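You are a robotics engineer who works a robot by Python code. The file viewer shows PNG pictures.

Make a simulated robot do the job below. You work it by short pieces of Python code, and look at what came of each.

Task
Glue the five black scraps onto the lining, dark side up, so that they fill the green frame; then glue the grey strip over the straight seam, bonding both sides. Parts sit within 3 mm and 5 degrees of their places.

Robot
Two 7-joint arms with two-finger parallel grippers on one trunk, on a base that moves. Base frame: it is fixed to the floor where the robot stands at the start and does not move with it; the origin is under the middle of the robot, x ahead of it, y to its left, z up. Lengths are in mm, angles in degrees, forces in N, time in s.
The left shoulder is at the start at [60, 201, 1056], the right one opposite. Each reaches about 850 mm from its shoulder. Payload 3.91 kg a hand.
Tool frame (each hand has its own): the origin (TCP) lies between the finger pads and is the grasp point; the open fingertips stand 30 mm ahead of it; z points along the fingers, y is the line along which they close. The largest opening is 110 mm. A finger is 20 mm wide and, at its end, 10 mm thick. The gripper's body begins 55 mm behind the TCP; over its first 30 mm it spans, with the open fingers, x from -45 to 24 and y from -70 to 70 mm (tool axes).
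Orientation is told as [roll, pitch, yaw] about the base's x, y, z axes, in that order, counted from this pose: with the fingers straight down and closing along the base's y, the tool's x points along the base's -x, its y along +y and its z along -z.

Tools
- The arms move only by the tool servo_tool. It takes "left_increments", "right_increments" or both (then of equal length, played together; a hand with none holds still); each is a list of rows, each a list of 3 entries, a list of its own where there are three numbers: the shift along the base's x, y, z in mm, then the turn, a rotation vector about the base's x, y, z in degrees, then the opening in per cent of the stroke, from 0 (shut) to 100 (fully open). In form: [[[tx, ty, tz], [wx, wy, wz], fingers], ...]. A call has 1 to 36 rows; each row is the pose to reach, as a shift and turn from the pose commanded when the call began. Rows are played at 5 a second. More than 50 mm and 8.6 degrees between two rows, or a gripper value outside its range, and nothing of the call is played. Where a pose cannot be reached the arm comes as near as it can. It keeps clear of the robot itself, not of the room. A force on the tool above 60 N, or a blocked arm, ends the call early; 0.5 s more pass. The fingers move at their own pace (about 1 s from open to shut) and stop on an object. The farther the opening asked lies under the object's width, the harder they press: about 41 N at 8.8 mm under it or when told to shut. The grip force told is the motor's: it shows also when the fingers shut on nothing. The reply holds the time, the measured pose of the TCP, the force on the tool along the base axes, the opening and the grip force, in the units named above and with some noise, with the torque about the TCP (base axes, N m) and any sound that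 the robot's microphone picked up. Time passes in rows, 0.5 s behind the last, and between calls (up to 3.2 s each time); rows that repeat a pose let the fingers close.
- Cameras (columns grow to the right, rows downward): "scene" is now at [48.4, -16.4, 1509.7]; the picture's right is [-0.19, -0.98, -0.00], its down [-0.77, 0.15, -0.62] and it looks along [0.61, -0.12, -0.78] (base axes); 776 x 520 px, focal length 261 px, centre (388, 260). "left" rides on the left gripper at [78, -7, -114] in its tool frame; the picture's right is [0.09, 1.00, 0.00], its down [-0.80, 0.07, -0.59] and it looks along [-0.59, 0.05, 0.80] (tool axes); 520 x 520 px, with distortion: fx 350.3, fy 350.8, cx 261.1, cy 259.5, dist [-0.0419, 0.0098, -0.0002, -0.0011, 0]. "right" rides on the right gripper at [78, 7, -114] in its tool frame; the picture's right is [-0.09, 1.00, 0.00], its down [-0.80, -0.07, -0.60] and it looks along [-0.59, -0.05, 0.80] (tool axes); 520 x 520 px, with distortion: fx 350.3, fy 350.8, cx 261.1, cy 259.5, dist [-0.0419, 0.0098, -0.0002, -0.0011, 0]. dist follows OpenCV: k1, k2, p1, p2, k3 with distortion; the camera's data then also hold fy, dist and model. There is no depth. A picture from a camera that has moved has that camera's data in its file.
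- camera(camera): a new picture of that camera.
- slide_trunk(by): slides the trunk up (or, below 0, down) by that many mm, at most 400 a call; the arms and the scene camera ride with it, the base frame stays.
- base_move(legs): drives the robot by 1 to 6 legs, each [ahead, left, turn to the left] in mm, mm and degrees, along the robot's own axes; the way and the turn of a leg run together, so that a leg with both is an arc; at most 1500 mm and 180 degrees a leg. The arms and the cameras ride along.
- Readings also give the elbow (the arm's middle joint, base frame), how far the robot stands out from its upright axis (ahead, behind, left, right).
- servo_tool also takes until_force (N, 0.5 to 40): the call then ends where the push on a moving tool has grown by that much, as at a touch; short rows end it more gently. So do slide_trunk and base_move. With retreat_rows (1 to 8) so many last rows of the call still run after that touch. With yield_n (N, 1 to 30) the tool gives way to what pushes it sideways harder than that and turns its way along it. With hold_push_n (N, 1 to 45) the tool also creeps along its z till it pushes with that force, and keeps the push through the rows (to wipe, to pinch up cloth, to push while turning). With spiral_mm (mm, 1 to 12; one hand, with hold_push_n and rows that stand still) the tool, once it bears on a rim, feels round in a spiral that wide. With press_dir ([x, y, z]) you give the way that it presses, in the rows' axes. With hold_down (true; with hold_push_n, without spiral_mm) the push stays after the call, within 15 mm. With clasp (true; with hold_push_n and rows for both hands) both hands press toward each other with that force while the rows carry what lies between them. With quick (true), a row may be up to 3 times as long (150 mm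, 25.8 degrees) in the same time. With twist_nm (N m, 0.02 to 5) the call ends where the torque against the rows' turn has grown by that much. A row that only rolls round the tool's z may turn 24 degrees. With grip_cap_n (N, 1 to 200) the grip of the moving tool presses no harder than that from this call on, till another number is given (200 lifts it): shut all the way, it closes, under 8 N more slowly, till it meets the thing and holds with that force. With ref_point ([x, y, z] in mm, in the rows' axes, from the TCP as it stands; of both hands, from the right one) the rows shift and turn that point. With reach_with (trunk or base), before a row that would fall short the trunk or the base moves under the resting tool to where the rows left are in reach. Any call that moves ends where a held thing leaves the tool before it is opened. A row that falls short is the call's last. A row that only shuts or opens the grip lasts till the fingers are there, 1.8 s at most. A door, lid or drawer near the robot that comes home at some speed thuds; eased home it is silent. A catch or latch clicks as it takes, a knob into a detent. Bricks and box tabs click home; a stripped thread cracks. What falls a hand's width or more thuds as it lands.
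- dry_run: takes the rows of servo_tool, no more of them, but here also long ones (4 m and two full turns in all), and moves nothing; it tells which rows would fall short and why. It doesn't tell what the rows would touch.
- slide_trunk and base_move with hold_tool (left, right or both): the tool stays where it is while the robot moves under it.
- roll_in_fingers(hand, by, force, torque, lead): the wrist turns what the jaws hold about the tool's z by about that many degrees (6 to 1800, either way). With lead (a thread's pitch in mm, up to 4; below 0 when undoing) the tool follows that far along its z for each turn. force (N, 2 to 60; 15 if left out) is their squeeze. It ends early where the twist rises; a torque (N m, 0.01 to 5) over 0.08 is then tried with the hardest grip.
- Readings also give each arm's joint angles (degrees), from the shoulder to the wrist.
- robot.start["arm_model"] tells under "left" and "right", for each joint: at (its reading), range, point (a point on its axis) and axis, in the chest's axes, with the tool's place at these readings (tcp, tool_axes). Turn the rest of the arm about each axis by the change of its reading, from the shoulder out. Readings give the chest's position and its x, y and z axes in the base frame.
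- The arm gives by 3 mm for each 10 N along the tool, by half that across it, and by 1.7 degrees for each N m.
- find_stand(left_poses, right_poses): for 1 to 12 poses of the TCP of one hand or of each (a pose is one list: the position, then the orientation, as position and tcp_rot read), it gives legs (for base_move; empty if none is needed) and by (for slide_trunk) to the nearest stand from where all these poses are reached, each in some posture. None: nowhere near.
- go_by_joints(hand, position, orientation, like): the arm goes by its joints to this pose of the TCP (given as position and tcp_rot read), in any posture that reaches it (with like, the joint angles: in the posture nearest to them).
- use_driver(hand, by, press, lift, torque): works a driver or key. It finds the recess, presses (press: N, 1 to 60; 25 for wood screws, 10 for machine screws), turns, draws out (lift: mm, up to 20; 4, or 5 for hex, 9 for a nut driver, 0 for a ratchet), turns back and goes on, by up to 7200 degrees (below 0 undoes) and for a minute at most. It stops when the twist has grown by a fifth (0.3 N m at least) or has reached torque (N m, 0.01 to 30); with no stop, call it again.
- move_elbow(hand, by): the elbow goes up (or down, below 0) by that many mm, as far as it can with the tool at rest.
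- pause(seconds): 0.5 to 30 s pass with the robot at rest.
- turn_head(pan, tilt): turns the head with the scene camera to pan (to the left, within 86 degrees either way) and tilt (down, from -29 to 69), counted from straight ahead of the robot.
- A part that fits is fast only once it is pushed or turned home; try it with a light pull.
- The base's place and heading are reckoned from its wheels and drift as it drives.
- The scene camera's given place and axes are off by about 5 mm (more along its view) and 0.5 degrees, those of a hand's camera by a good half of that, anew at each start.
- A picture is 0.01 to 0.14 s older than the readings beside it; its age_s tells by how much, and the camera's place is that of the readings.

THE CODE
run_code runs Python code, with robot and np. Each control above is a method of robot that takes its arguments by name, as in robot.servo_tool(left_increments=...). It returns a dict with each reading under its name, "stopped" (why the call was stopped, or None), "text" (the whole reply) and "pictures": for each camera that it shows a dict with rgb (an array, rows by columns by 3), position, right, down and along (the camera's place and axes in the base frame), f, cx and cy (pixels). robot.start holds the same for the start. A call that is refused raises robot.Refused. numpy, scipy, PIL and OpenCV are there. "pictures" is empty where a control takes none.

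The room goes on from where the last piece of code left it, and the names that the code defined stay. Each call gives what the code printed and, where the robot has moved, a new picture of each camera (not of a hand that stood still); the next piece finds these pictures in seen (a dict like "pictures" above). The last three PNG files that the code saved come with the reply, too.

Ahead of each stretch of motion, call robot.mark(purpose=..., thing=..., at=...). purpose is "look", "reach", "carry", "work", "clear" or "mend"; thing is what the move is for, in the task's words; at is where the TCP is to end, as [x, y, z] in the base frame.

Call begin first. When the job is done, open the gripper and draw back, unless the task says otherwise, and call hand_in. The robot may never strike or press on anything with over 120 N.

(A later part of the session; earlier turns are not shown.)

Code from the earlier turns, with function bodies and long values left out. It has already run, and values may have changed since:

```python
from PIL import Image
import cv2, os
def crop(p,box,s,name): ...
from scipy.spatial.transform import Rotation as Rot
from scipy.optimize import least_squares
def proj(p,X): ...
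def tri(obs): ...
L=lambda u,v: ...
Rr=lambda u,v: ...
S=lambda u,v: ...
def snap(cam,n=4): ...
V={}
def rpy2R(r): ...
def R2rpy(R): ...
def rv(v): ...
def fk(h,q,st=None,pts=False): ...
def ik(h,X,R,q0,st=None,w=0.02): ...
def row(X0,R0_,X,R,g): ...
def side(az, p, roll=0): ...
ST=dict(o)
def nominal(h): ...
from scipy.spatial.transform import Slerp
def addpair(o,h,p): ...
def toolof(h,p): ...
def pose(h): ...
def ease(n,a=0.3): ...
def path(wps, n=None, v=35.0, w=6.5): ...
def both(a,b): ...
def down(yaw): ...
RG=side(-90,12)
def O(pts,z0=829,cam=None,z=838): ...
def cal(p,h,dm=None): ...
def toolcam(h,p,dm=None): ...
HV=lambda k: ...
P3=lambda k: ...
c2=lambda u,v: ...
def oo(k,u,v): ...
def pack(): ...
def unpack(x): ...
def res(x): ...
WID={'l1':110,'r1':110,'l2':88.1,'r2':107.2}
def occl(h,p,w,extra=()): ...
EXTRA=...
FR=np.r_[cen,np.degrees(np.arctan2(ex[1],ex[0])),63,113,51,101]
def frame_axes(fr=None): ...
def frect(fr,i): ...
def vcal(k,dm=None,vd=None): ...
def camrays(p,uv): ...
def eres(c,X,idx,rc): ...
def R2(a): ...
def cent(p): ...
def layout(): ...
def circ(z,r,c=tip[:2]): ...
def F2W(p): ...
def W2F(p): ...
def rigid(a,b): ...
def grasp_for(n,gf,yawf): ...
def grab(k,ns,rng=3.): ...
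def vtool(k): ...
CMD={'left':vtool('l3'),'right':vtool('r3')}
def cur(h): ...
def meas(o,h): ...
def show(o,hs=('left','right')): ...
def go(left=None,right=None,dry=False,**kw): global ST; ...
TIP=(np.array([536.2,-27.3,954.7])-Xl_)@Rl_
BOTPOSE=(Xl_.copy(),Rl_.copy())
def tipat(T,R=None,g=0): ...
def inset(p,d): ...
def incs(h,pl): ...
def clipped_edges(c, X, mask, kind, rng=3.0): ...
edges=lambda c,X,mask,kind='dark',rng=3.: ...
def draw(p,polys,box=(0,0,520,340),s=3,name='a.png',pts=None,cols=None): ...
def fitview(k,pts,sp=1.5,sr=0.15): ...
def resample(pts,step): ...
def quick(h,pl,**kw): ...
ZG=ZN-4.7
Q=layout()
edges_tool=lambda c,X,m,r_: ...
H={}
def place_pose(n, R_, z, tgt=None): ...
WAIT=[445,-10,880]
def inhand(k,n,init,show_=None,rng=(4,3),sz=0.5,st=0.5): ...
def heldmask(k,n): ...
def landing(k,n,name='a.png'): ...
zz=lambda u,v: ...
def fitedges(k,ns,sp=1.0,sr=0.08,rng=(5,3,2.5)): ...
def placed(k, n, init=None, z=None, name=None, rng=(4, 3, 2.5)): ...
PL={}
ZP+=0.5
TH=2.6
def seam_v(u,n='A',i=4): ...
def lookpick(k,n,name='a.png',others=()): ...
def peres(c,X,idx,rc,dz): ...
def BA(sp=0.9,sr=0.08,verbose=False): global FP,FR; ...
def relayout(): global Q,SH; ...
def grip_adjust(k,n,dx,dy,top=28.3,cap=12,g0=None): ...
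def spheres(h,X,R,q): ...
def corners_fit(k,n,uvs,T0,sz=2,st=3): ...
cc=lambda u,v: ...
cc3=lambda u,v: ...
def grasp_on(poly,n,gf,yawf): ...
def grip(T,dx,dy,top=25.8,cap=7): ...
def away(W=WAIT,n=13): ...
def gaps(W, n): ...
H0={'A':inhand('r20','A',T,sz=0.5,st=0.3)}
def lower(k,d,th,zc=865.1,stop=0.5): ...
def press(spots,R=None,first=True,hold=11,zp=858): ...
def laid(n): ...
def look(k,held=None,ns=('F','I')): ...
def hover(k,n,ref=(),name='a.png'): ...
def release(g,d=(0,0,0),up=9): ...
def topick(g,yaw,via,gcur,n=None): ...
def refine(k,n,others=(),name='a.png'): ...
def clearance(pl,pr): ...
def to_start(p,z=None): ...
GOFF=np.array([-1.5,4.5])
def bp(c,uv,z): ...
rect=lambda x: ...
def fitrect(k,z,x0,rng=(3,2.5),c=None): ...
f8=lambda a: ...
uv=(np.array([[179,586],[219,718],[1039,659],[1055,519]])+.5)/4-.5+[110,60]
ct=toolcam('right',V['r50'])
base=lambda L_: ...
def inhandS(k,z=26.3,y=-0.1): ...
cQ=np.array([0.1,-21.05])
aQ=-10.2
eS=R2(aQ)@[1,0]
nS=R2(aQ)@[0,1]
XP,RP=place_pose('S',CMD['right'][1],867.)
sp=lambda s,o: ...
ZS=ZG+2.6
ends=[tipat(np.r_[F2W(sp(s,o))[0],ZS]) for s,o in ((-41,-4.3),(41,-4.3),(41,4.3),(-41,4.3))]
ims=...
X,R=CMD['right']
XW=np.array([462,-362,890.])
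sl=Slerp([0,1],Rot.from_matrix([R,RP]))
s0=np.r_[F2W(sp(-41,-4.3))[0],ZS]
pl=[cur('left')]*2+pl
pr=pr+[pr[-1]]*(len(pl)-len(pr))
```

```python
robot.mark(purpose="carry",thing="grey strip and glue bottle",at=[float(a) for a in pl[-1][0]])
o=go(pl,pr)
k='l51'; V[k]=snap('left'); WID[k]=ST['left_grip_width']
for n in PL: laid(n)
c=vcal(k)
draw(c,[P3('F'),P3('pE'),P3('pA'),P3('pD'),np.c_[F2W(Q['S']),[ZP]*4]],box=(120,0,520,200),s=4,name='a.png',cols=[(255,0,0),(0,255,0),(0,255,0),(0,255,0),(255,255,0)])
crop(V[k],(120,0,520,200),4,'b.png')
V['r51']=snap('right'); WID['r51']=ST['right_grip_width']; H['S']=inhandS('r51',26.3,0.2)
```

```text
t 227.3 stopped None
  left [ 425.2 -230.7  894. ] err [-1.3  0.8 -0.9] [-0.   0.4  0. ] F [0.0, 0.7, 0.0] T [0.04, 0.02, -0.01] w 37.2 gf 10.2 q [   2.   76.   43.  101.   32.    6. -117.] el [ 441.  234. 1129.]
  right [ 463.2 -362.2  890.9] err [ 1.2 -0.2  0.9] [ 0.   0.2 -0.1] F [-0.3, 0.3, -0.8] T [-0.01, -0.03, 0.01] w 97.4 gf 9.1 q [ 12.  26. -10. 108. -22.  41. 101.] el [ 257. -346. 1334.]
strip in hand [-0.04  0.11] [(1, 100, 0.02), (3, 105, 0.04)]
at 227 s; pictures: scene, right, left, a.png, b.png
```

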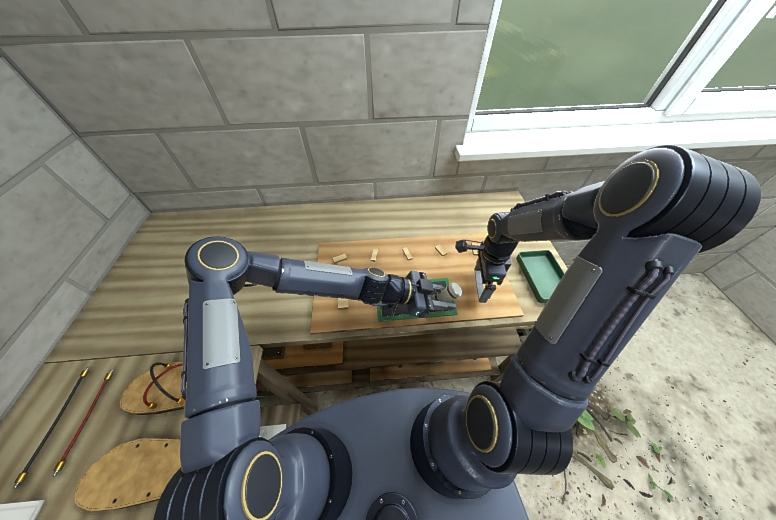

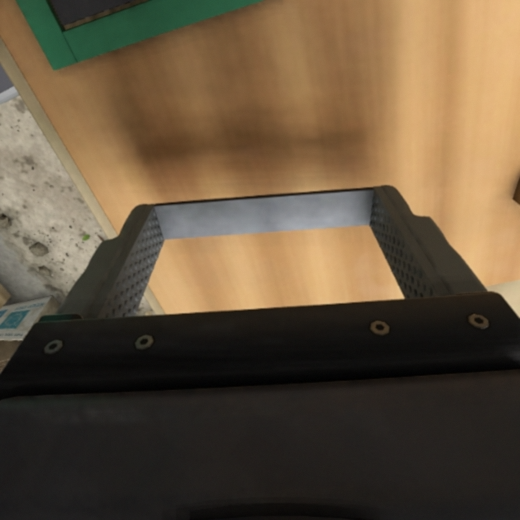

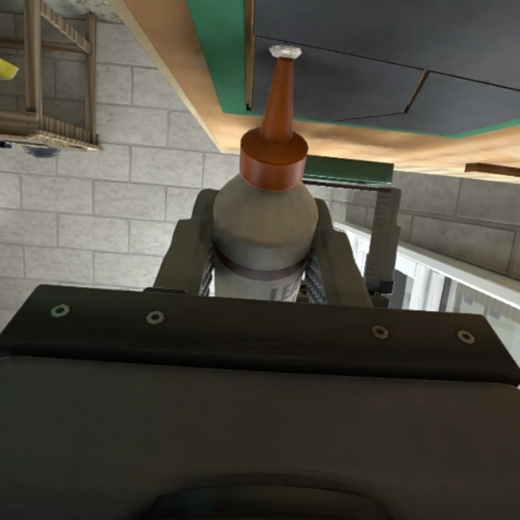

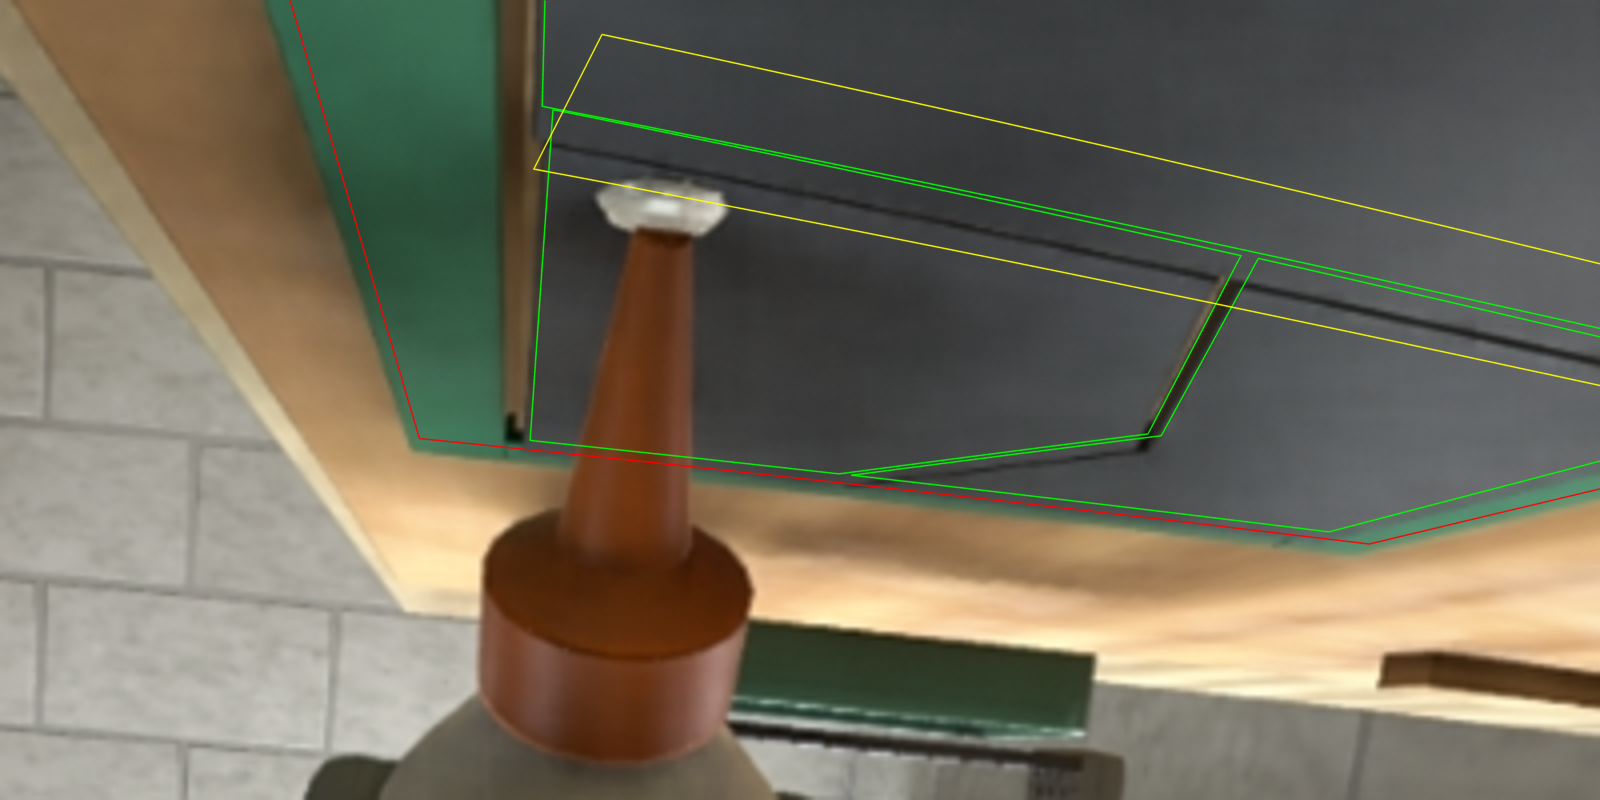

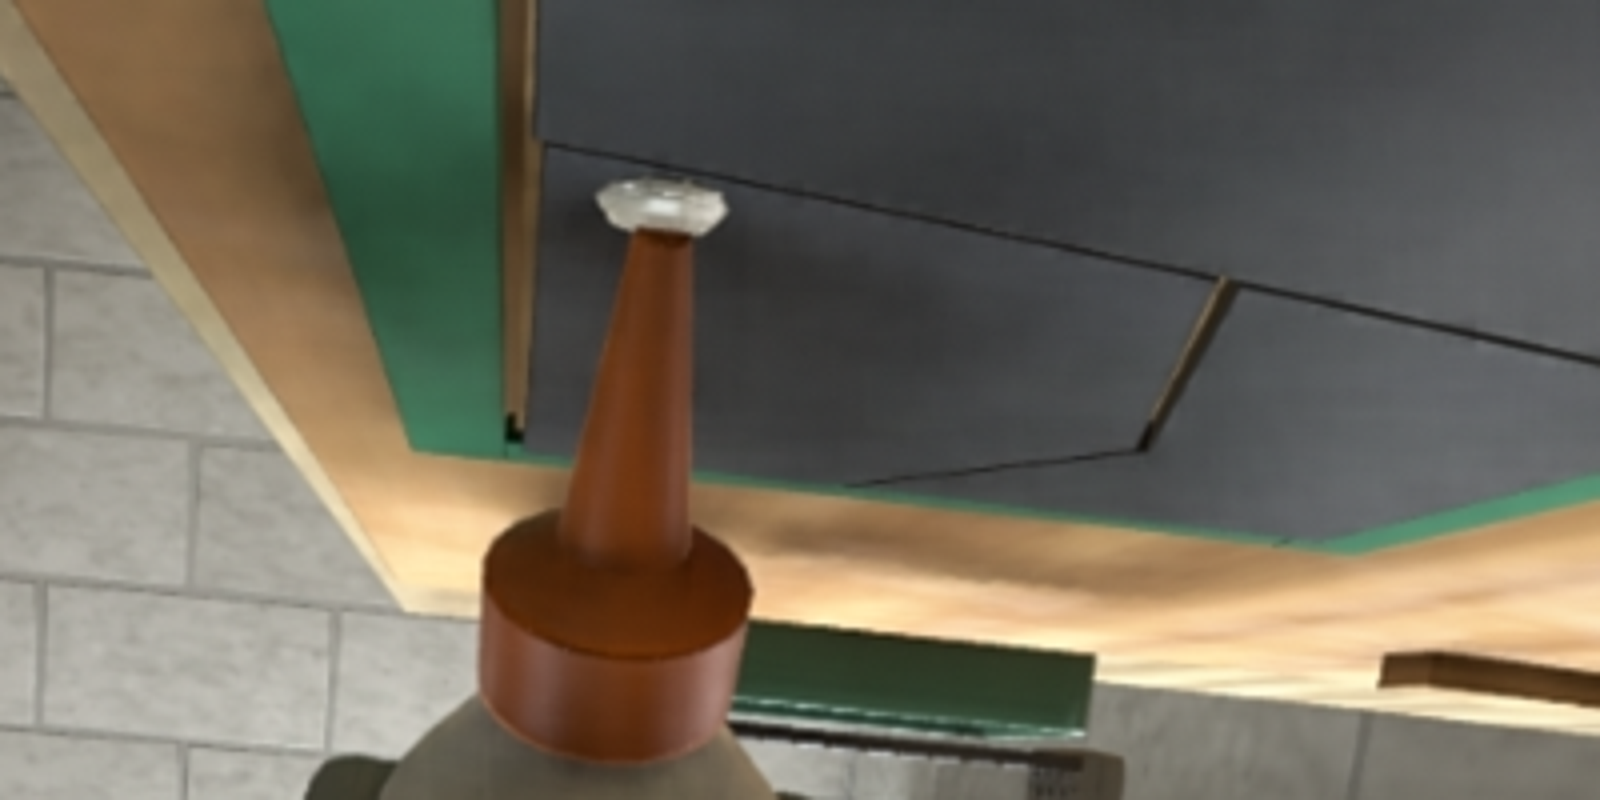

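```python
pts=np.r_[resample([sp(-41,-4.1),sp(42,-4.1)],6),resample([sp(42,-4.1),sp(42,4.5)],4.3),resample([sp(42,4.5),sp(-41,4.5)],6)]
pl=[tipat(np.r_[F2W(p)[0],ZS]) for p in pts]; print(len(pl))
o=robot.dry_run(left_increments=incs('left',pl)); print(o['text'])
if 'every row' in o['text']:
    robot.mark(purpose="work",thing="glue on both sides of the straight seam",at=[float(a) for a in pl[-1][0]])
    o=go(left=pl)
    V['l52']=snap('left'); WID['l52']=ST['left_grip_width']; crop(V['l52'],(200,0,520,160),5,'b.png')
    pl=away(WAIT,13); X,R=CMD['right']; XH=np.r_[XP[:2],873.]
    pr=[(X,R,0)]*3+path([(X,R,0),(XH+[-1,-40,14],RP,0),(XH+[0,-3,4],RP,0),(XH,RP,0)],n=13); pl=pl+[pl[-1]]*(len(pr)-len(pl))
    if clearance(pl,pr)>20:
        robot.mark(purpose="carry",thing="grey strip",at=[float(a) for a in np.r_[XP[:2],867]])
        o=go(pl,pr)
        k='r53'; V[k]=snap('right'); WID[k]=ST['right_grip_width']; H['S']=inhandS(k,26.3,0.2); EXTRA[k]=heldmask(k,'S')
        fitedges(k,('F','I','pE','pA','pD'),rng=(4,3,2.5))
        def hovS(k):
            X,R=vtool(k); W=X+H['S']@R.T; th,t=rigid(W[:,:2],F2W(Q['S'])); d=R2(th)@X[:2]+t-X[:2]
            print('tool',X,'cmd',CMD['right'][0],'z',W[:,2].round(1),'shift',d,'turn',round(th,2))
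            draw(vcal(k),[P3('F'),P3('I'),W,P3('pE'),P3('pA'),P3('pD')],box=(60,0,480,320),s=3,name='a.png',cols=[(255,0,0),(255,0,0),(255,255,0)]+[(0,255,0)]*3); return d,th
        d,th=hovS(k)
```

```text
30
every row is in reach
t 233.7 stopped None
  left [ 428.3 -222.6  894.6] err [-0.7  0.5 -0.4] [-0.   0.4 -0. ] F [-0.3, -0.5, -0.5] T [-0.02, 0.0, -0.01] w 37.2 gf 11.0 q [   3.   75.   43.  102.   34.    8. -118.] el [ 440.  239. 1132.]
clearance [57, 54, 50, 51, 54, 58, 59, 58, 58, 57, 54, 47, 38, 29, 25, 23]
t 237.9 stopped None
  left [440.  -51.8 936.3] err [-0.9  1.  -1. ] [-0.   0.4 -0. ] F [-0.1, 0.0, -0.7] T [-0.03, -0.02, 0.01] w 37.2 gf 10.9 q [  24.   54.   40.  115.   33.   27. -122.] el [ 359.  361. 1210.]
  right [ 470.9 -191.5  873.7] err [ 0.9 -0.2  0.7] [ 0.   0.1 -0. ] F [0.4, -0.1, -0.3] T [0.02, -0.04, 0.02] w 97.4 gf 8.7 q [-12.  35. -10. 114. -25.  36. 131.] el [ 299. -266. 1334.]
strip in hand [-0.09  0.06] [(1, 100, 0.06), (3, 105, 0.17)]
r53 [ 0.22  0.96  1.36 -0.04 -0.07 -0.01] [('F', [(0, 126, 0.3), (2, 88, -0.1)]), ('I', [(0, 133, 0.1), (2, 99, -0.4)]), ('pE', [(0, 21, -0.8), (2, 31, 1.2), (3, 55, 0.3), (4, 60, -0.6)]), ('pA', [(0, 26, 0.5), (2, 4, -0.2), (3, 20, 0.2)]), ('pD', [(1, 9, -0.7), (3, 20, -0.3), (4, 5, -0.2)])]
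tool [ 470.81 -190.55  873.59] cmd [ 470.03 -191.33  873.  ] z [847.3 847.3 847.3 847.3] shift [-0.75 -0.76] turn -0.02
at 238 s; pictures: scene, right, left, b.png, a.png
```

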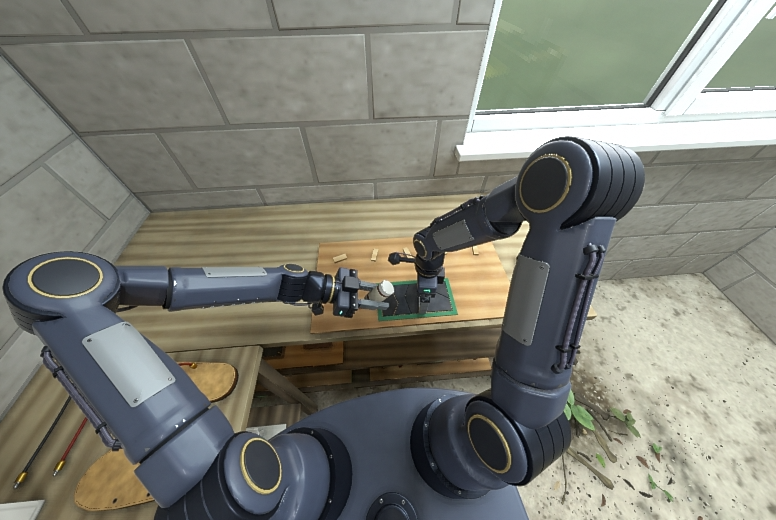

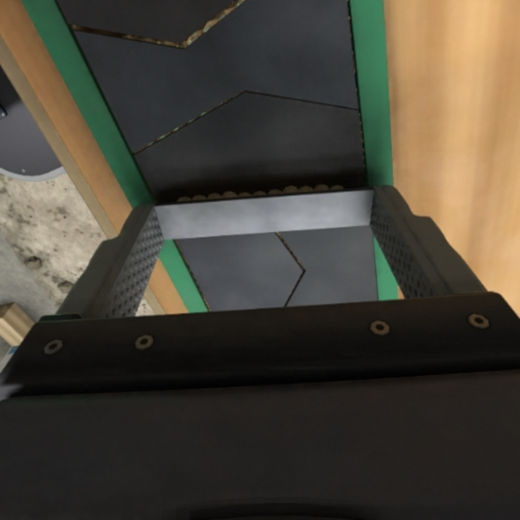

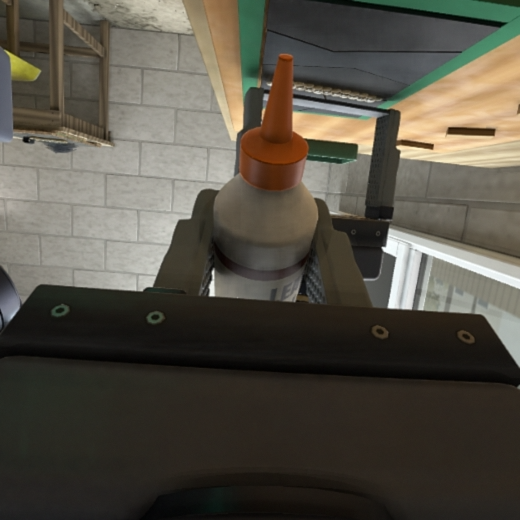

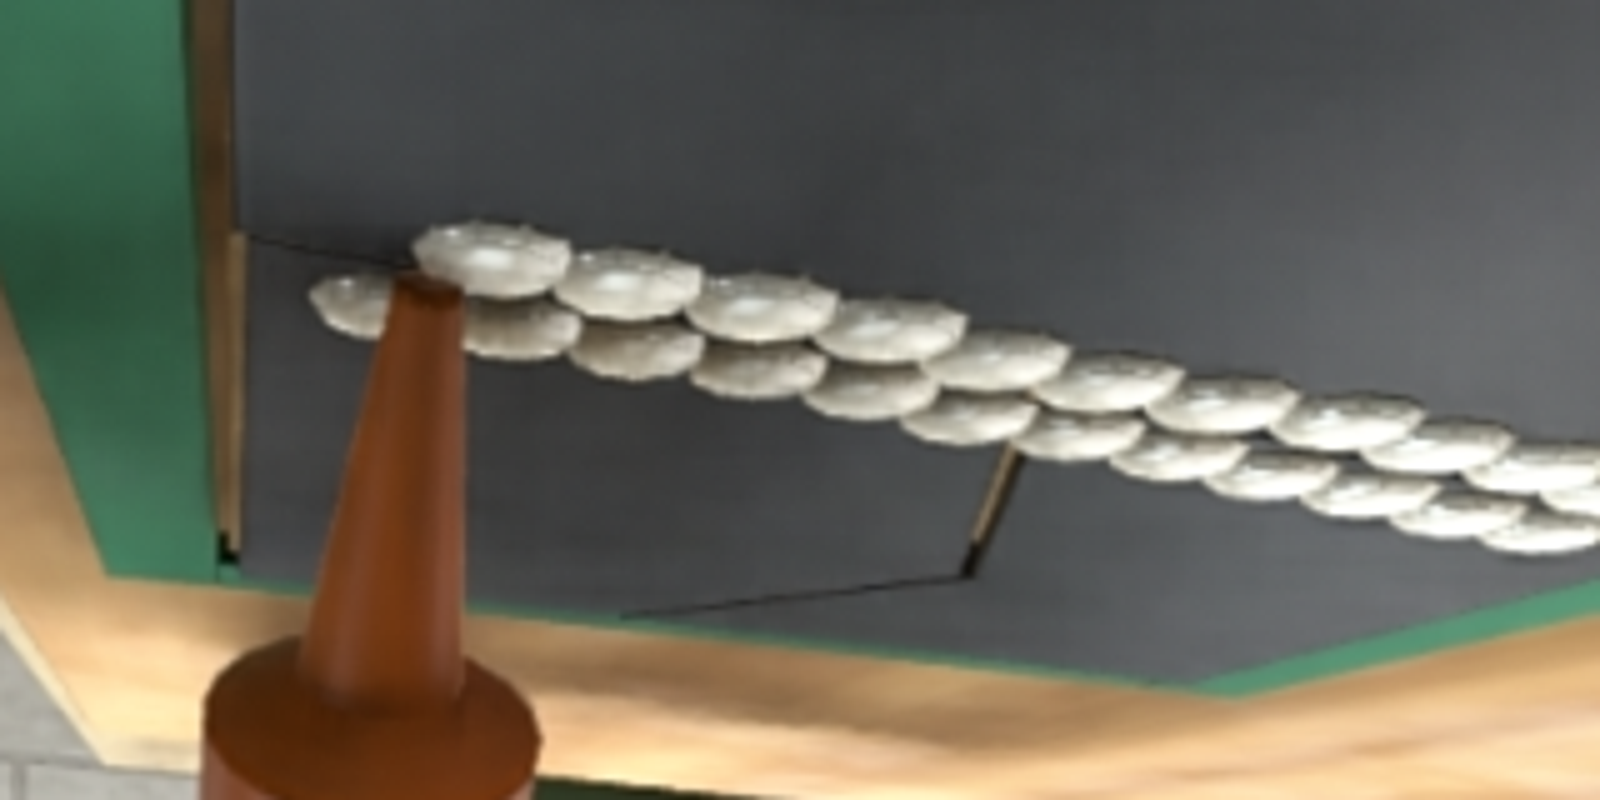

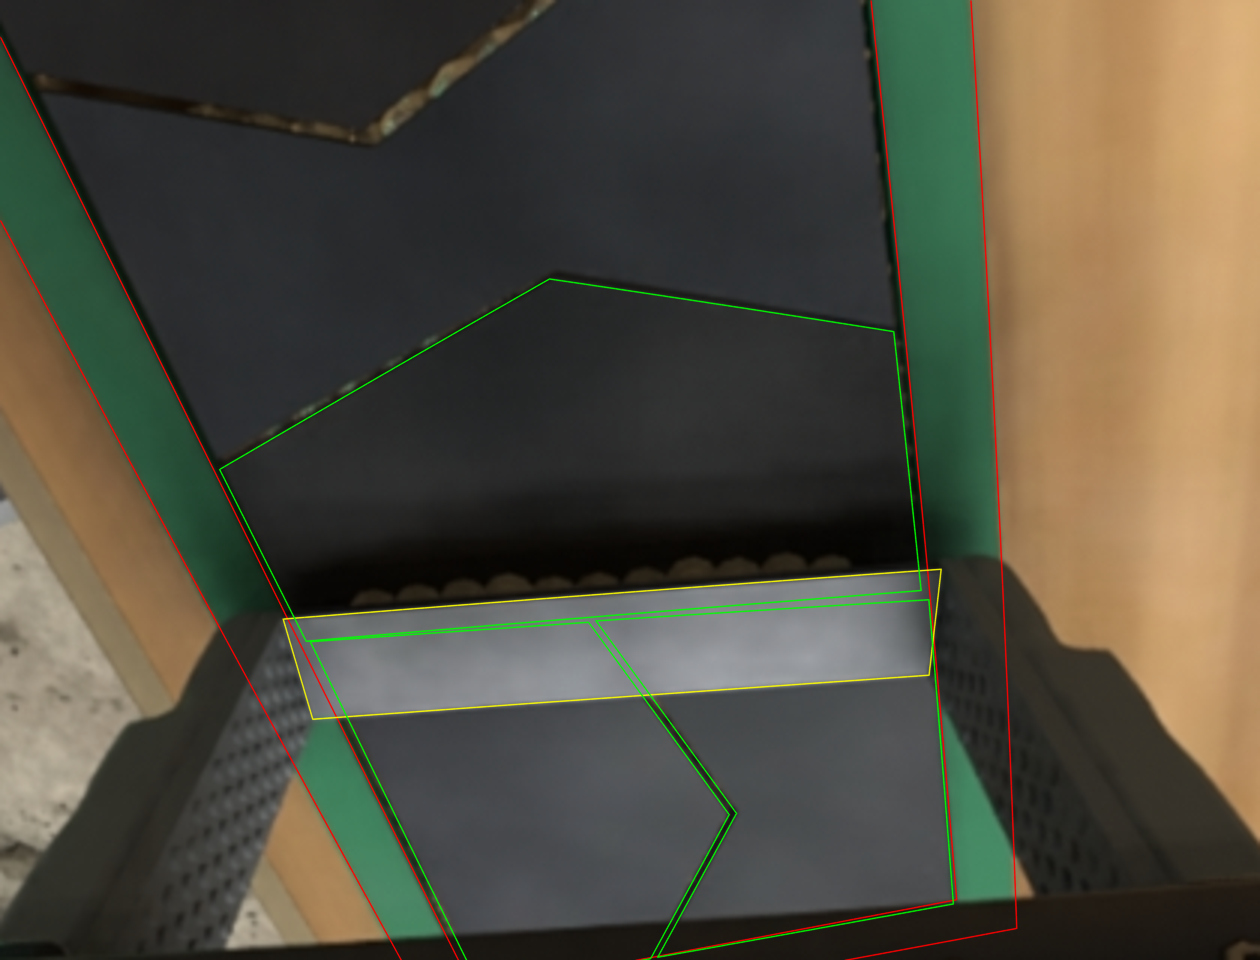

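```python
o=lower('r53',d,0.0,zc=866.7,stop=0.3)
k='r54'; V[k]=snap('right'); WID[k]=ST['right_grip_width']; H['S']=inhandS(k,26.3,0.2); EXTRA[k]=heldmask(k,'S')
fitedges(k,('F','I','pE','pA','pD'),rng=(4,3,2.5)); d,th=hovS(k)
if np.abs(d).max()<1.2 and abs(th)<1 and not o['stopped']:
    robot.mark(purpose="clear",thing="grey strip",at=[float(a) for a in CMD['right'][0]+[0,0,10]])
    release(97,(0,0,0) if np.abs(d).max()<0.6 else (d[0],d[1],0),up=10)
    k='r55'; V[k]=snap('right'); WID[k]=ST['right_grip_width']
    EXTRA[k]=[cv2.convexHull(proj(vcal(k),np.r_[np.c_[F2W(Q['S']),[ZP+TH]*4],np.c_[F2W(Q['S']),[ZP]*4]]).astype(np.int32))[:,0]]
    fitedges(k,('F','I','pE','pA','pD'),rng=(4,3,2.5))
    xs,e=fitrect(k,ZP+TH,np.r_[F2W(cQ)[0],aQ+FR[2],97.5,18],rng=(4,3,2.5)); print('centre',W2F(xs[None,:2]),'aim',cQ,'angle',xs[2]-FR[2])
    draw(vcal(k),[P3('F'),np.c_[rect(xs),[ZP+TH]*4],P3('pE'),P3('pA'),P3('pD')],box=(60,0,480,320),s=3,name='b.png',cols=[(255,0,0),(255,255,0)]+[(0,255,0)]*3)
```

```text
t 239.0 stopped None
  right [ 468.7 -192.6  867.6] err [-0.6 -0.5  1.2] [-0.   0.2 -0.1] F [0.5, -0.8, -0.8] T [0.0, 0.02, 0.01] w 97.4 gf 8.2 q [-12.  35. -10. 114. -25.  35. 131.] el [ 304. -268. 1329.]
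strip in hand [-0.08  0.06] [(1, 100, 0.08), (3, 105, 0.22)]
r54 [ 0.81  0.49  0.25 -0.02 -0.08  0.08] [('F', [(0, 125, 0.3), (2, 88, -0.1)]), ('I', [(0, 133, 0.1), (2, 90, -0.3)]), ('pE', [(0, 20, -0.9), (2, 30, 0.8), (3, 57, 0.3), (4, 63, -0.6)]), ('pA', [(0, 26, 0.9), (2, 1, -0.2), (3, 23, 0.1)]), ('pD', [(1, 4, -0.7), (3, 23, -0.0), (4, 2, -0.1)])]
tool [ 469.33 -191.54  867.42] cmd [ 469.29 -192.09  866.41] z [841.2 841.2 841.  841. ] shift [0.77 0.22] turn -0.0
t 240.9 stopped None
  right [ 470.6 -191.9  876.7] err [ 0.6 -0.1  0.3] [ 0.   0.2 -0.1] F [-0.2, 0.4, -0.1] T [-0.01, 0.01, -0.01] w 106.2 gf 0.1 q [-12.  34. -10. 113. -25.  37. 130.] el [ 297. -271. 1334.]
r55 [ 0.62  0.68  0.05 -0.   -0.07  0.08] [('F', [(0, 131, 0.3), (2, 88, -0.2)]), ('I', [(0, 137, 0.0), (2, 108, -0.2)]), ('pE', [(0, 20, -0.8), (2, 30, 1.0), (3, 54, 0.2), (4, 60, -0.6)]), ('pA', [(0, 32, 0.8), (2, 6, -0.2), (3, 26, 0.1)]), ('pD', [(1, 25, -0.7), (3, 25, -0.1), (4, 7, -0.1)])]
r55 838.4052166344156 [ 470.74 -191.61  -16.24   98.04   18.23] [(0, 14, 0.03), (1, 95, 0.01), (2, 14, 0.02), (3, 101, -0.0)]
centre [[  0.65 -21.15]] aim [  0.1  -21.05] angle -10.14802960268403
at 241 s; pictures: scene, right, a.png, b.png
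```

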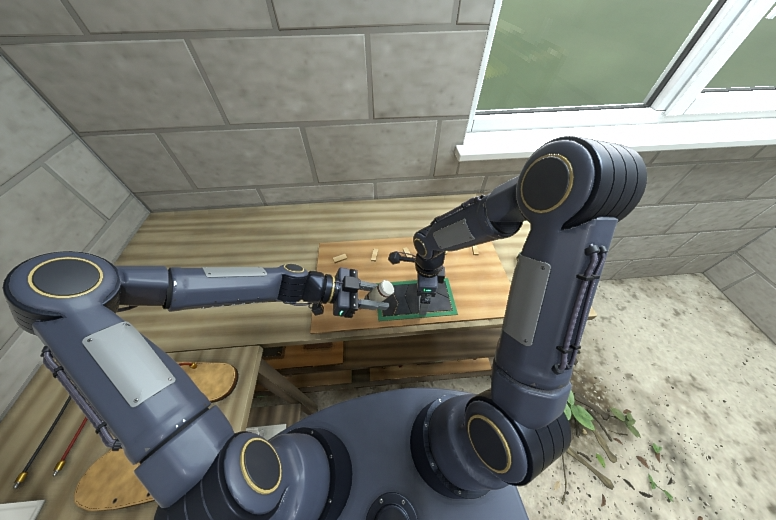

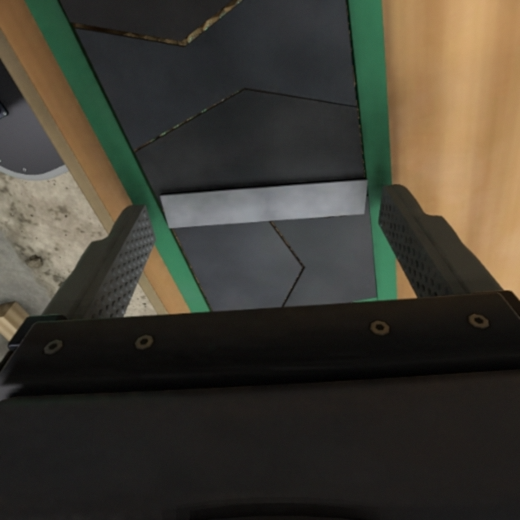

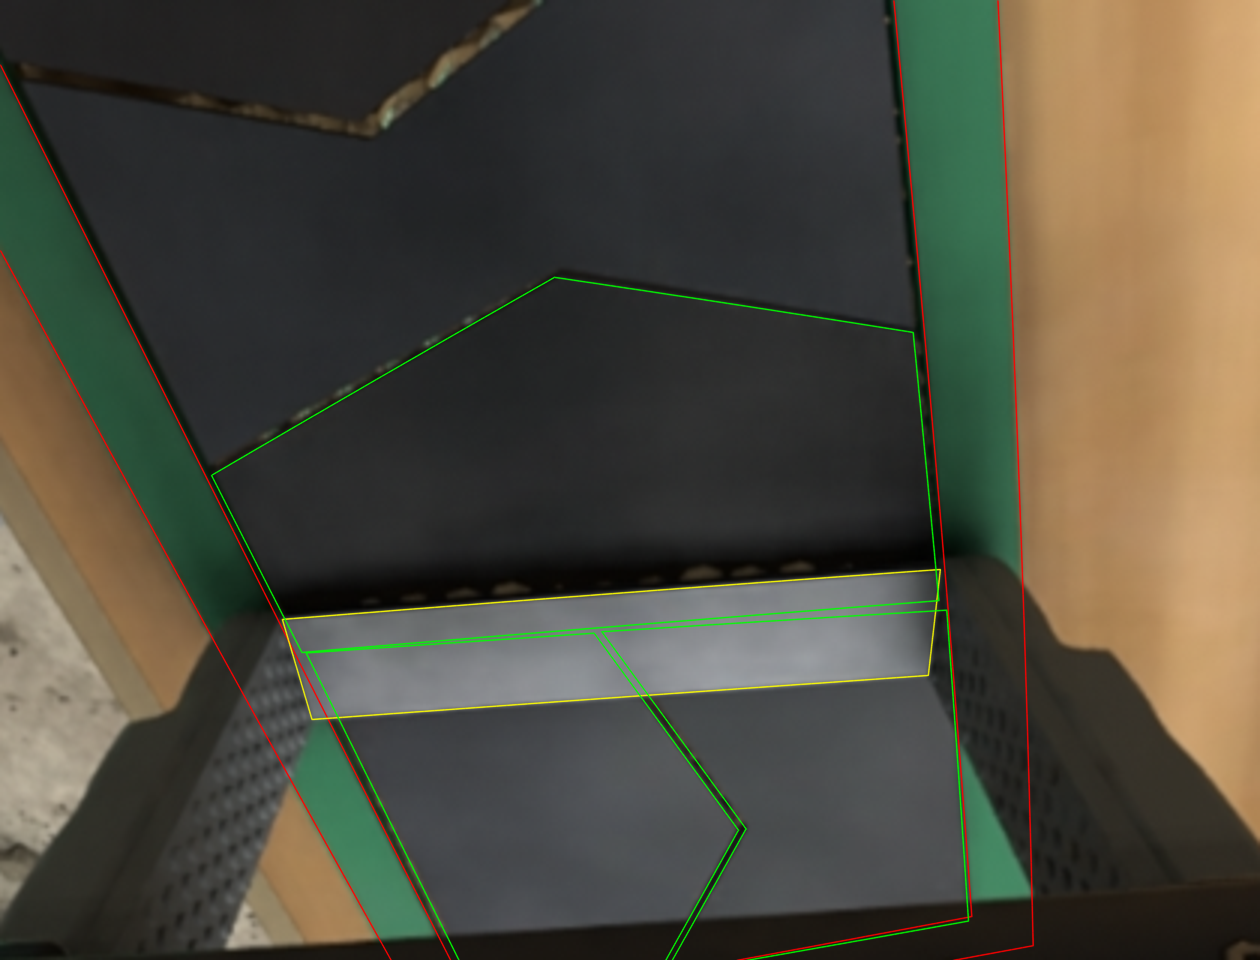

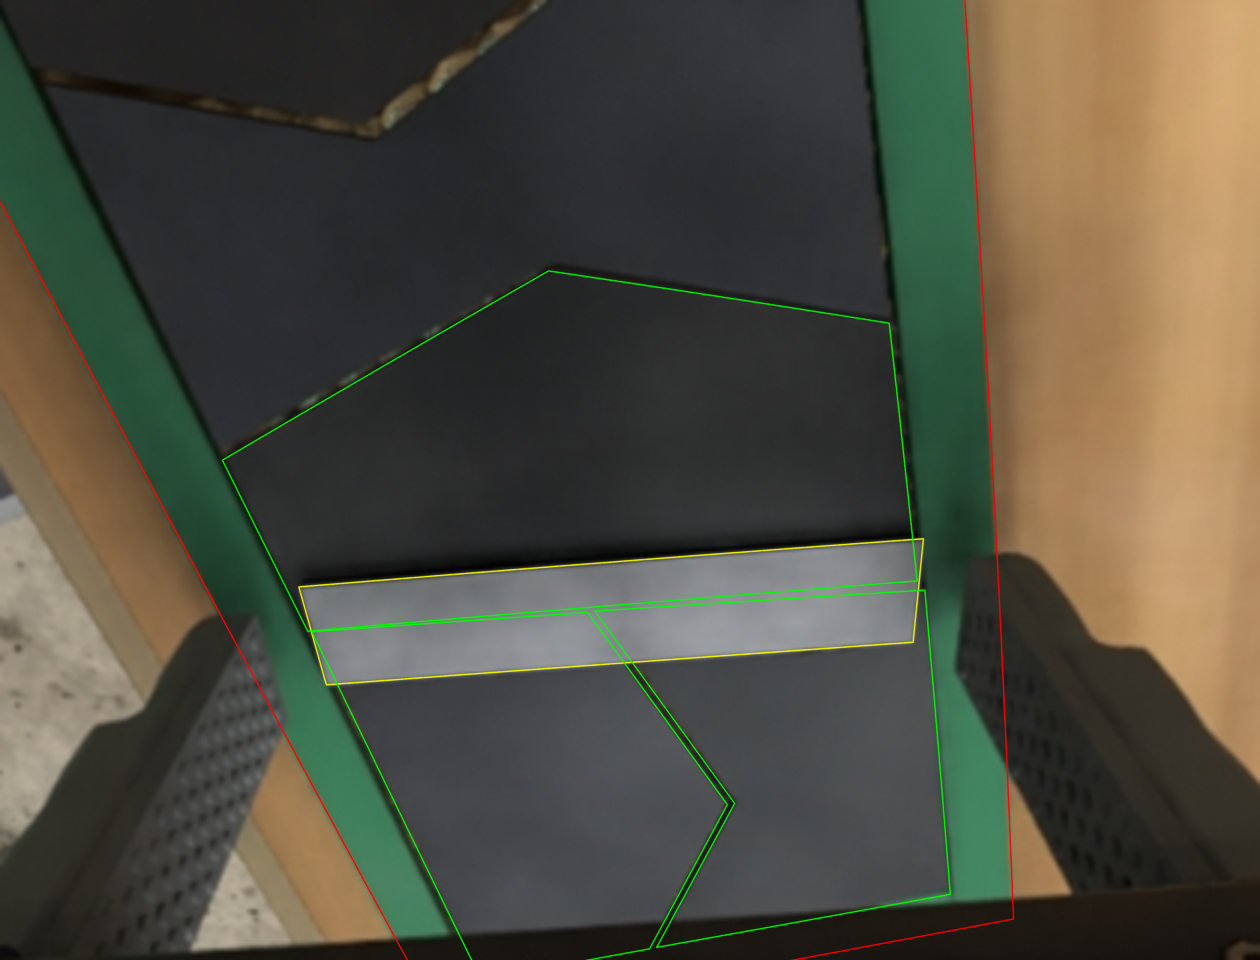

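```python
X,R=CMD['right']; P_=np.r_[xs[:2]]; dzS=2.6
robot.mark(purpose="work",thing="grey strip",at=[float(P_[0]),float(P_[1]),869.0])
pr=[(np.r_[X[:2]+(P_-X[:2])*(i+1)/3,876],R,50) for i in range(3)]+[(np.r_[P_,z+dzS],R,50) for z in (870,867,863)]+[(np.r_[P_,858+dzS],R,50)]*12
o=go(right=pr,grip_cap_n=200)
pr=[(np.r_[P_,z+dzS],R,50) for z in (866,871)]+[(np.r_[P_,873+dzS],R,16)]*2+[(np.r_[P_,z+dzS],R,16) for z in (870,867,863)]+[(np.r_[P_,858+dzS],R,16)]*6
o=go(right=pr)
k='r56'; V[k]=snap('right'); WID[k]=ST['right_grip_width']
EXTRA[k]=[cv2.convexHull(proj(vcal(k),np.r_[np.c_[F2W(Q['S']),[ZP+TH]*4],np.c_[F2W(Q['S']),[ZP]*4]]).astype(np.int32))[:,0]]
fitedges(k,('F','I','pE','pA','pD'),rng=(4,3,2.5))
xs2,e=fitrect(k,ZP+TH,xs,rng=(4,3,2.5)); print('centre',W2F(xs2[None,:2]),'aim',cQ,'angle',xs2[2]-FR[2])
draw(vcal(k),[P3('F'),np.c_[rect(xs2),[ZP+TH]*4],P3('pE'),P3('pA'),P3('pD')],box=(60,0,480,320),s=3,name='b.png',cols=[(255,0,0),(255,255,0)]+[(0,255,0)]*3)
print(BOTPOSE,RG,R2rpy(RG))
```

```text
t 245.7 stopped None
  right [ 472.1 -191.8  868.9] err [ 1.4 -0.2  8.3] [-0.2  0.  -0.1] F [-0.6, -3.1, 20.7] T [-0.09, 0.11, -0.02] w 54.4 gf 0.1 q [-11.  35.  -9. 113. -26.  36. 132.] el [ 306. -269. 1328.]
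  * left_mean force [-0.13, -0.13, -0.74]
  * right_mean force [-0.89, -3.12, 21.11]
t 248.4 stopped None
  right [ 471.7 -191.3  868.9] err [1.  0.3 8.3] [-0.2  0.1 -0.1] F [-3.0, -0.9, 23.5] T [-0.04, 0.12, -0.01] w 17.9 gf 0.0 q [-11.  36.  -9. 113. -26.  36. 132.] el [ 302. -269. 1329.]
  * left_mean force [0.0, -0.03, -1.07]
  * right_mean force [-3.11, -0.54, 23.71]
r56 [ 0.3   1.01  0.5   0.03 -0.06  0.05] [('F', [(0, 154, 0.3), (2, 137, -0.2)]), ('I', [(0, 117, -0.0), (2, 117, -0.3)]), ('pE', [(0, 20, -0.9), (2, 31, 1.1), (3, 57, 0.3), (4, 62, -0.6)]), ('pA', [(0, 5, 0.8), (3, 6, 0.1)]), ('pD', [(1, 27, -0.6), (3, 4, 0.1)])]
r56 838.4052166344156 [ 470.75 -191.55  -16.19   97.95   18.19] [(0, 14, -0.02), (1, 32, 0.0), (2, 14, 0.06), (3, 69, 0.0)]
centre [[  0.65 -21.09]] aim [  0.1  -21.05] angle -10.093712358053015
(array([536.26, -27.4 , 883.09]), array([[-0.01, -1.  ,  0.  ],
       [-0.2 , -0.  , -0.98],
       [ 0.98, -0.01, -0.2 ]])) [[ 0.   -1.    0.  ]
 [-0.21 -0.   -0.98]
 [ 0.98  0.   -0.21]] [-0. 78. 90.]
at 248 s; pictures: scene, right, b.png
```

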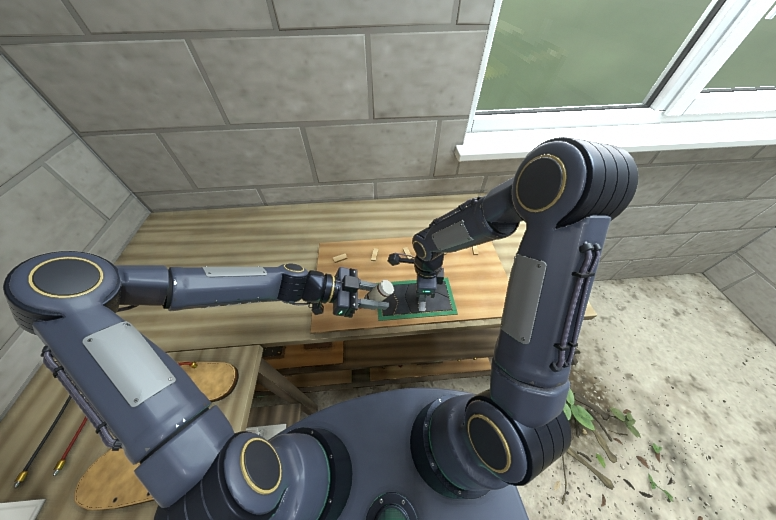

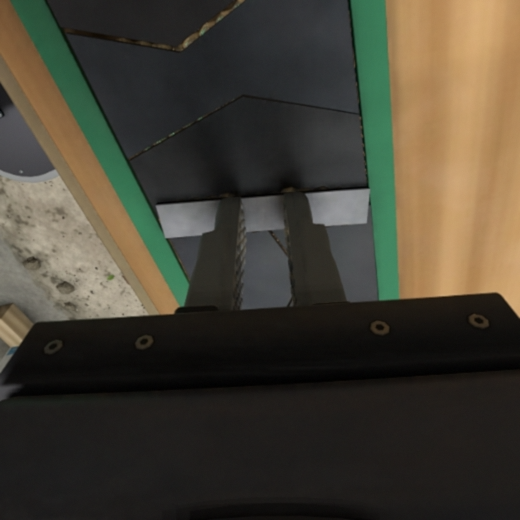

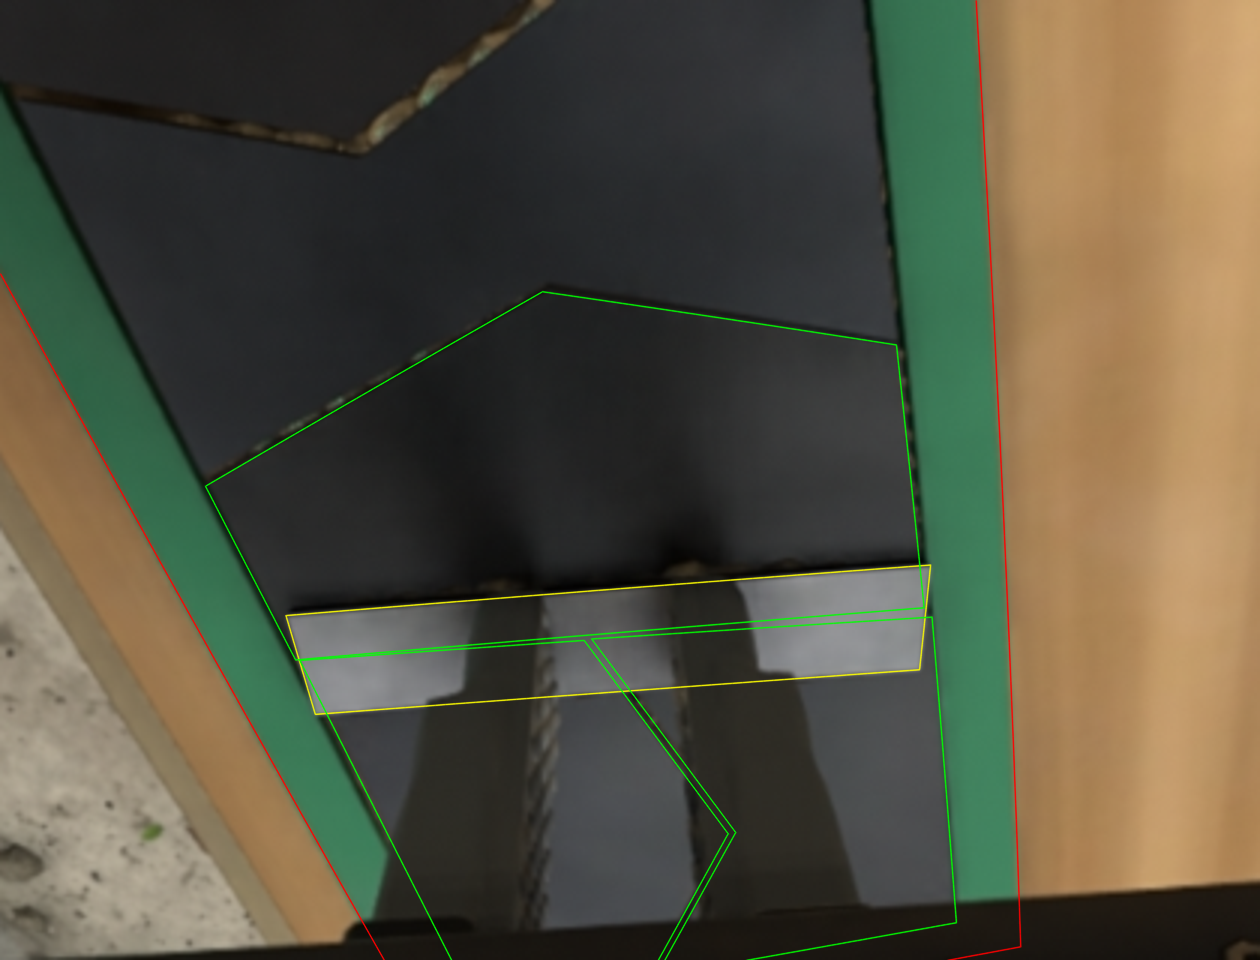

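```python
XB,RB=BOTPOSE; RB=side(-90,12,0)
print('bottle axis at set-down',RB@TIP/np.linalg.norm(TIP),' at the grasp',BOTPOSE[1]@TIP/np.linalg.norm(TIP))
X,R=CMD['left']
pl=path([(X,R,0),(np.array([460,-28,938.]),side(-95,24,150),0),(np.array([500,-12,932.]),side(-93,20,90),0),(np.array([531,-22,916.]),side(-90.5,13.5,25),0),(XB+[0,0,9],RB,0)],n=32)
st=[cur('left')]+pl
print(np.round([np.degrees(Rot.from_matrix(b[1]@a[1].T).magnitude()) for a,b in zip(st,st[1:])],1))
print(clearance(pl,[(np.array(ST['right_position']),CMD['right'][1],16)]*len(pl)))
# lowest points of the gripper body, camera and bottle on the way
pts=np.array([[x,y,z] for x in (-45,24) for y in (-70,70) for z in (-55,-85)]+[[100,0,-125]]+[list(-TIP/71.6*51+[0,s*19,0]) for s in (-1,1)]+[list(TIP)])
print(np.round([(a[0]+pts@a[1].T)[:,2].min() for a in pl]))
o=robot.dry_run(left_increments=incs('left',pl)); print(o['text'])
# the strip's block against the gripper body at the set-down pose
print((XB+pts[:8]@RB.T).round(0))
```

```text
bottle axis at set-down [ 0. -0.  1.]  at the grasp [-0.  0.  1.]
[1.2 1.5 2.2 3.1 4.1 5.1 6.1 6.9 7.4 7.6 7.7 7.7 7.7 7.7 7.7 7.7 7.7 7.7 7.7 7.7 7.7 7.7 7.6 7.4 6.9 6.1 5.1 4.1 3.1 2.2 1.5 1.2]
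clearance [23, 21, 20, 18, 16, 15, 15, 16, 19, 24, 31, 38, 41, 40, 40, 40, 41, 43, 45, 48, 52, 50, 46, 43, 42, 43, 45, 47, 49, 51, 52, 53]
15.339621582674198
[880. 880. 880. 881. 882. 883. 885. 889. 893. 898. 893. 889. 886. 885. 884. 885. 878. 872. 867. 863. 860. 859. 859. 859. 861. 856. 852. 848. 845. 843. 842.
 841.]
every row is in reach
[[606.  36. 851.]
 [606.  65. 857.]
 [466.  36. 851.]
 [466.  65. 857.]
 [606.  21. 918.]
 [606.  51. 924.]
 [466.  21. 918.]
 [466.  51. 924.]]
at 248 s; pictures: scene
```

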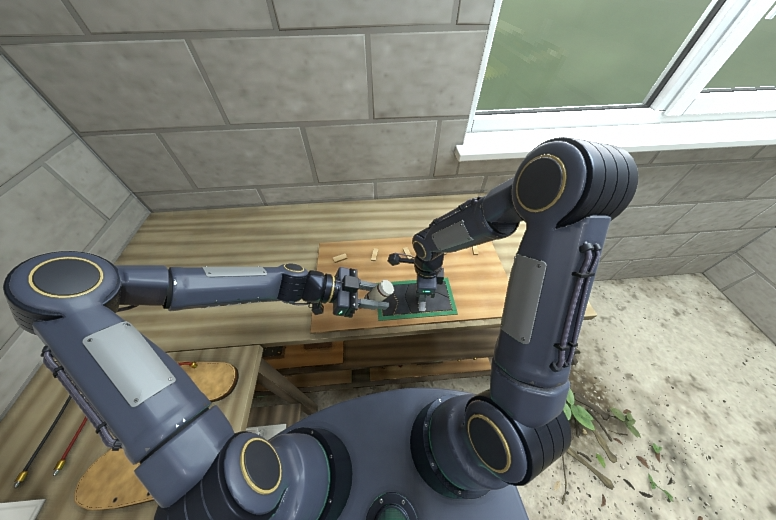

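```python
pl=path([(X,R,0),(np.array([447,-20,937.]),side(-95.5,24.5,160),0),(np.array([498,-6,932.]),side(-93,20,90),0),(np.array([531,-21,916.]),side(-90.5,13.5,25),0),(XB+[0,0,9],RB,0)],n=32)
cl_=clearance(pl,[(np.array(ST['right_position']),CMD['right'][1],16)]*len(pl))
o=robot.dry_run(left_increments=incs('left',pl)); print(o['text'])
if cl_>20 and 'every row' in o['text']:
    robot.mark(purpose="carry",thing="glue bottle",at=[float(a) for a in XB])
    o=go(left=pl); print(ST['right_contact_force'])
```

```text
clearance [23, 24, 24, 25, 27, 30, 30, 30, 31, 34, 39, 45, 49, 47, 45, 45, 45, 47, 48, 51, 54, 52, 48, 44, 43, 44, 45, 47, 49, 51, 52, 53]
every row is in reach
t 255.2 stopped None
  left [535.6 -26.5 893.2] err [-0.7  0.9  1.1] [0.1 0.3 0.2] F [0.1, 0.0, -1.2] T [-0.01, -0.02, 0.0] w 37.2 gf 10.5 q [ 9. 61.  8. 95. 67. 57. 30.] el [ 405.  292. 1197.]
[-3.5, -1.1, 23.5]
at 255 s; pictures: scene, left
```

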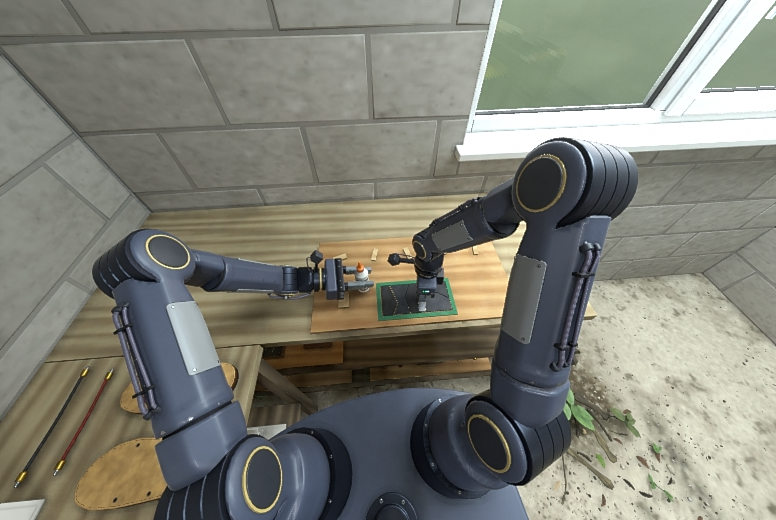

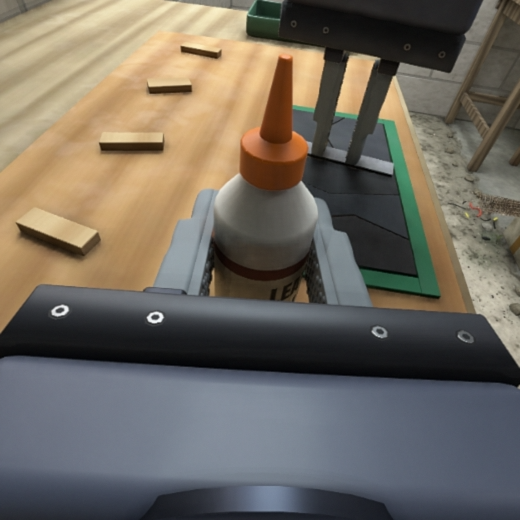

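```python
pl=[(XB+[0,0,z],RB,0) for z in (6.5,4,2,0.5,-1,-2.2,-3.4,-4.5)]
o=go(left=pl,until_force=1.5); print(o['text'][:300]); print(CMD['left'][0]-XB)
```

```text
t 256.9 stopped stopped in row 6 (left hand): the force on the tool changed by as much as was asked; the commanded pose now lies on the row's line, as far along as the tool got
  left [535.  -27.7 884.6] err [0. 0. 0.] [0. 0. 0.] F [0.1, -0.4, -1.8] T [0.02, -0.02, 0.05] w 37.2 gf 10.2 q [ 9. 62.  8. 95. 68. 57. 29.] el [ 409.  291. 1188.]
  * stopped in row 6 (left hand) the force on the tool changed by as much as was asked; the commanded pose now lies on the row's line, as far along as the tool got
clock: 256.9
left_position: [535.5, -27.1, 884.4]
left_tcp_rot: [1.4, 78.0, 91.6]
left_contact_force: [0.1, -0.4, -1.8]
left_wrist_torque: [0.02, -0.02, 0.05]
left_grip_width: 37.2
left_finger_force: 10.2
left_joint angles: [9.2, 62.1, 7.8, 95.0, 67.5, 56.9, 28.8]
left_elbow: [408.9, 291.3, 1188.4]

[-1.24 -0.27  1.51]
at 257 s; pictures: scene, left
```

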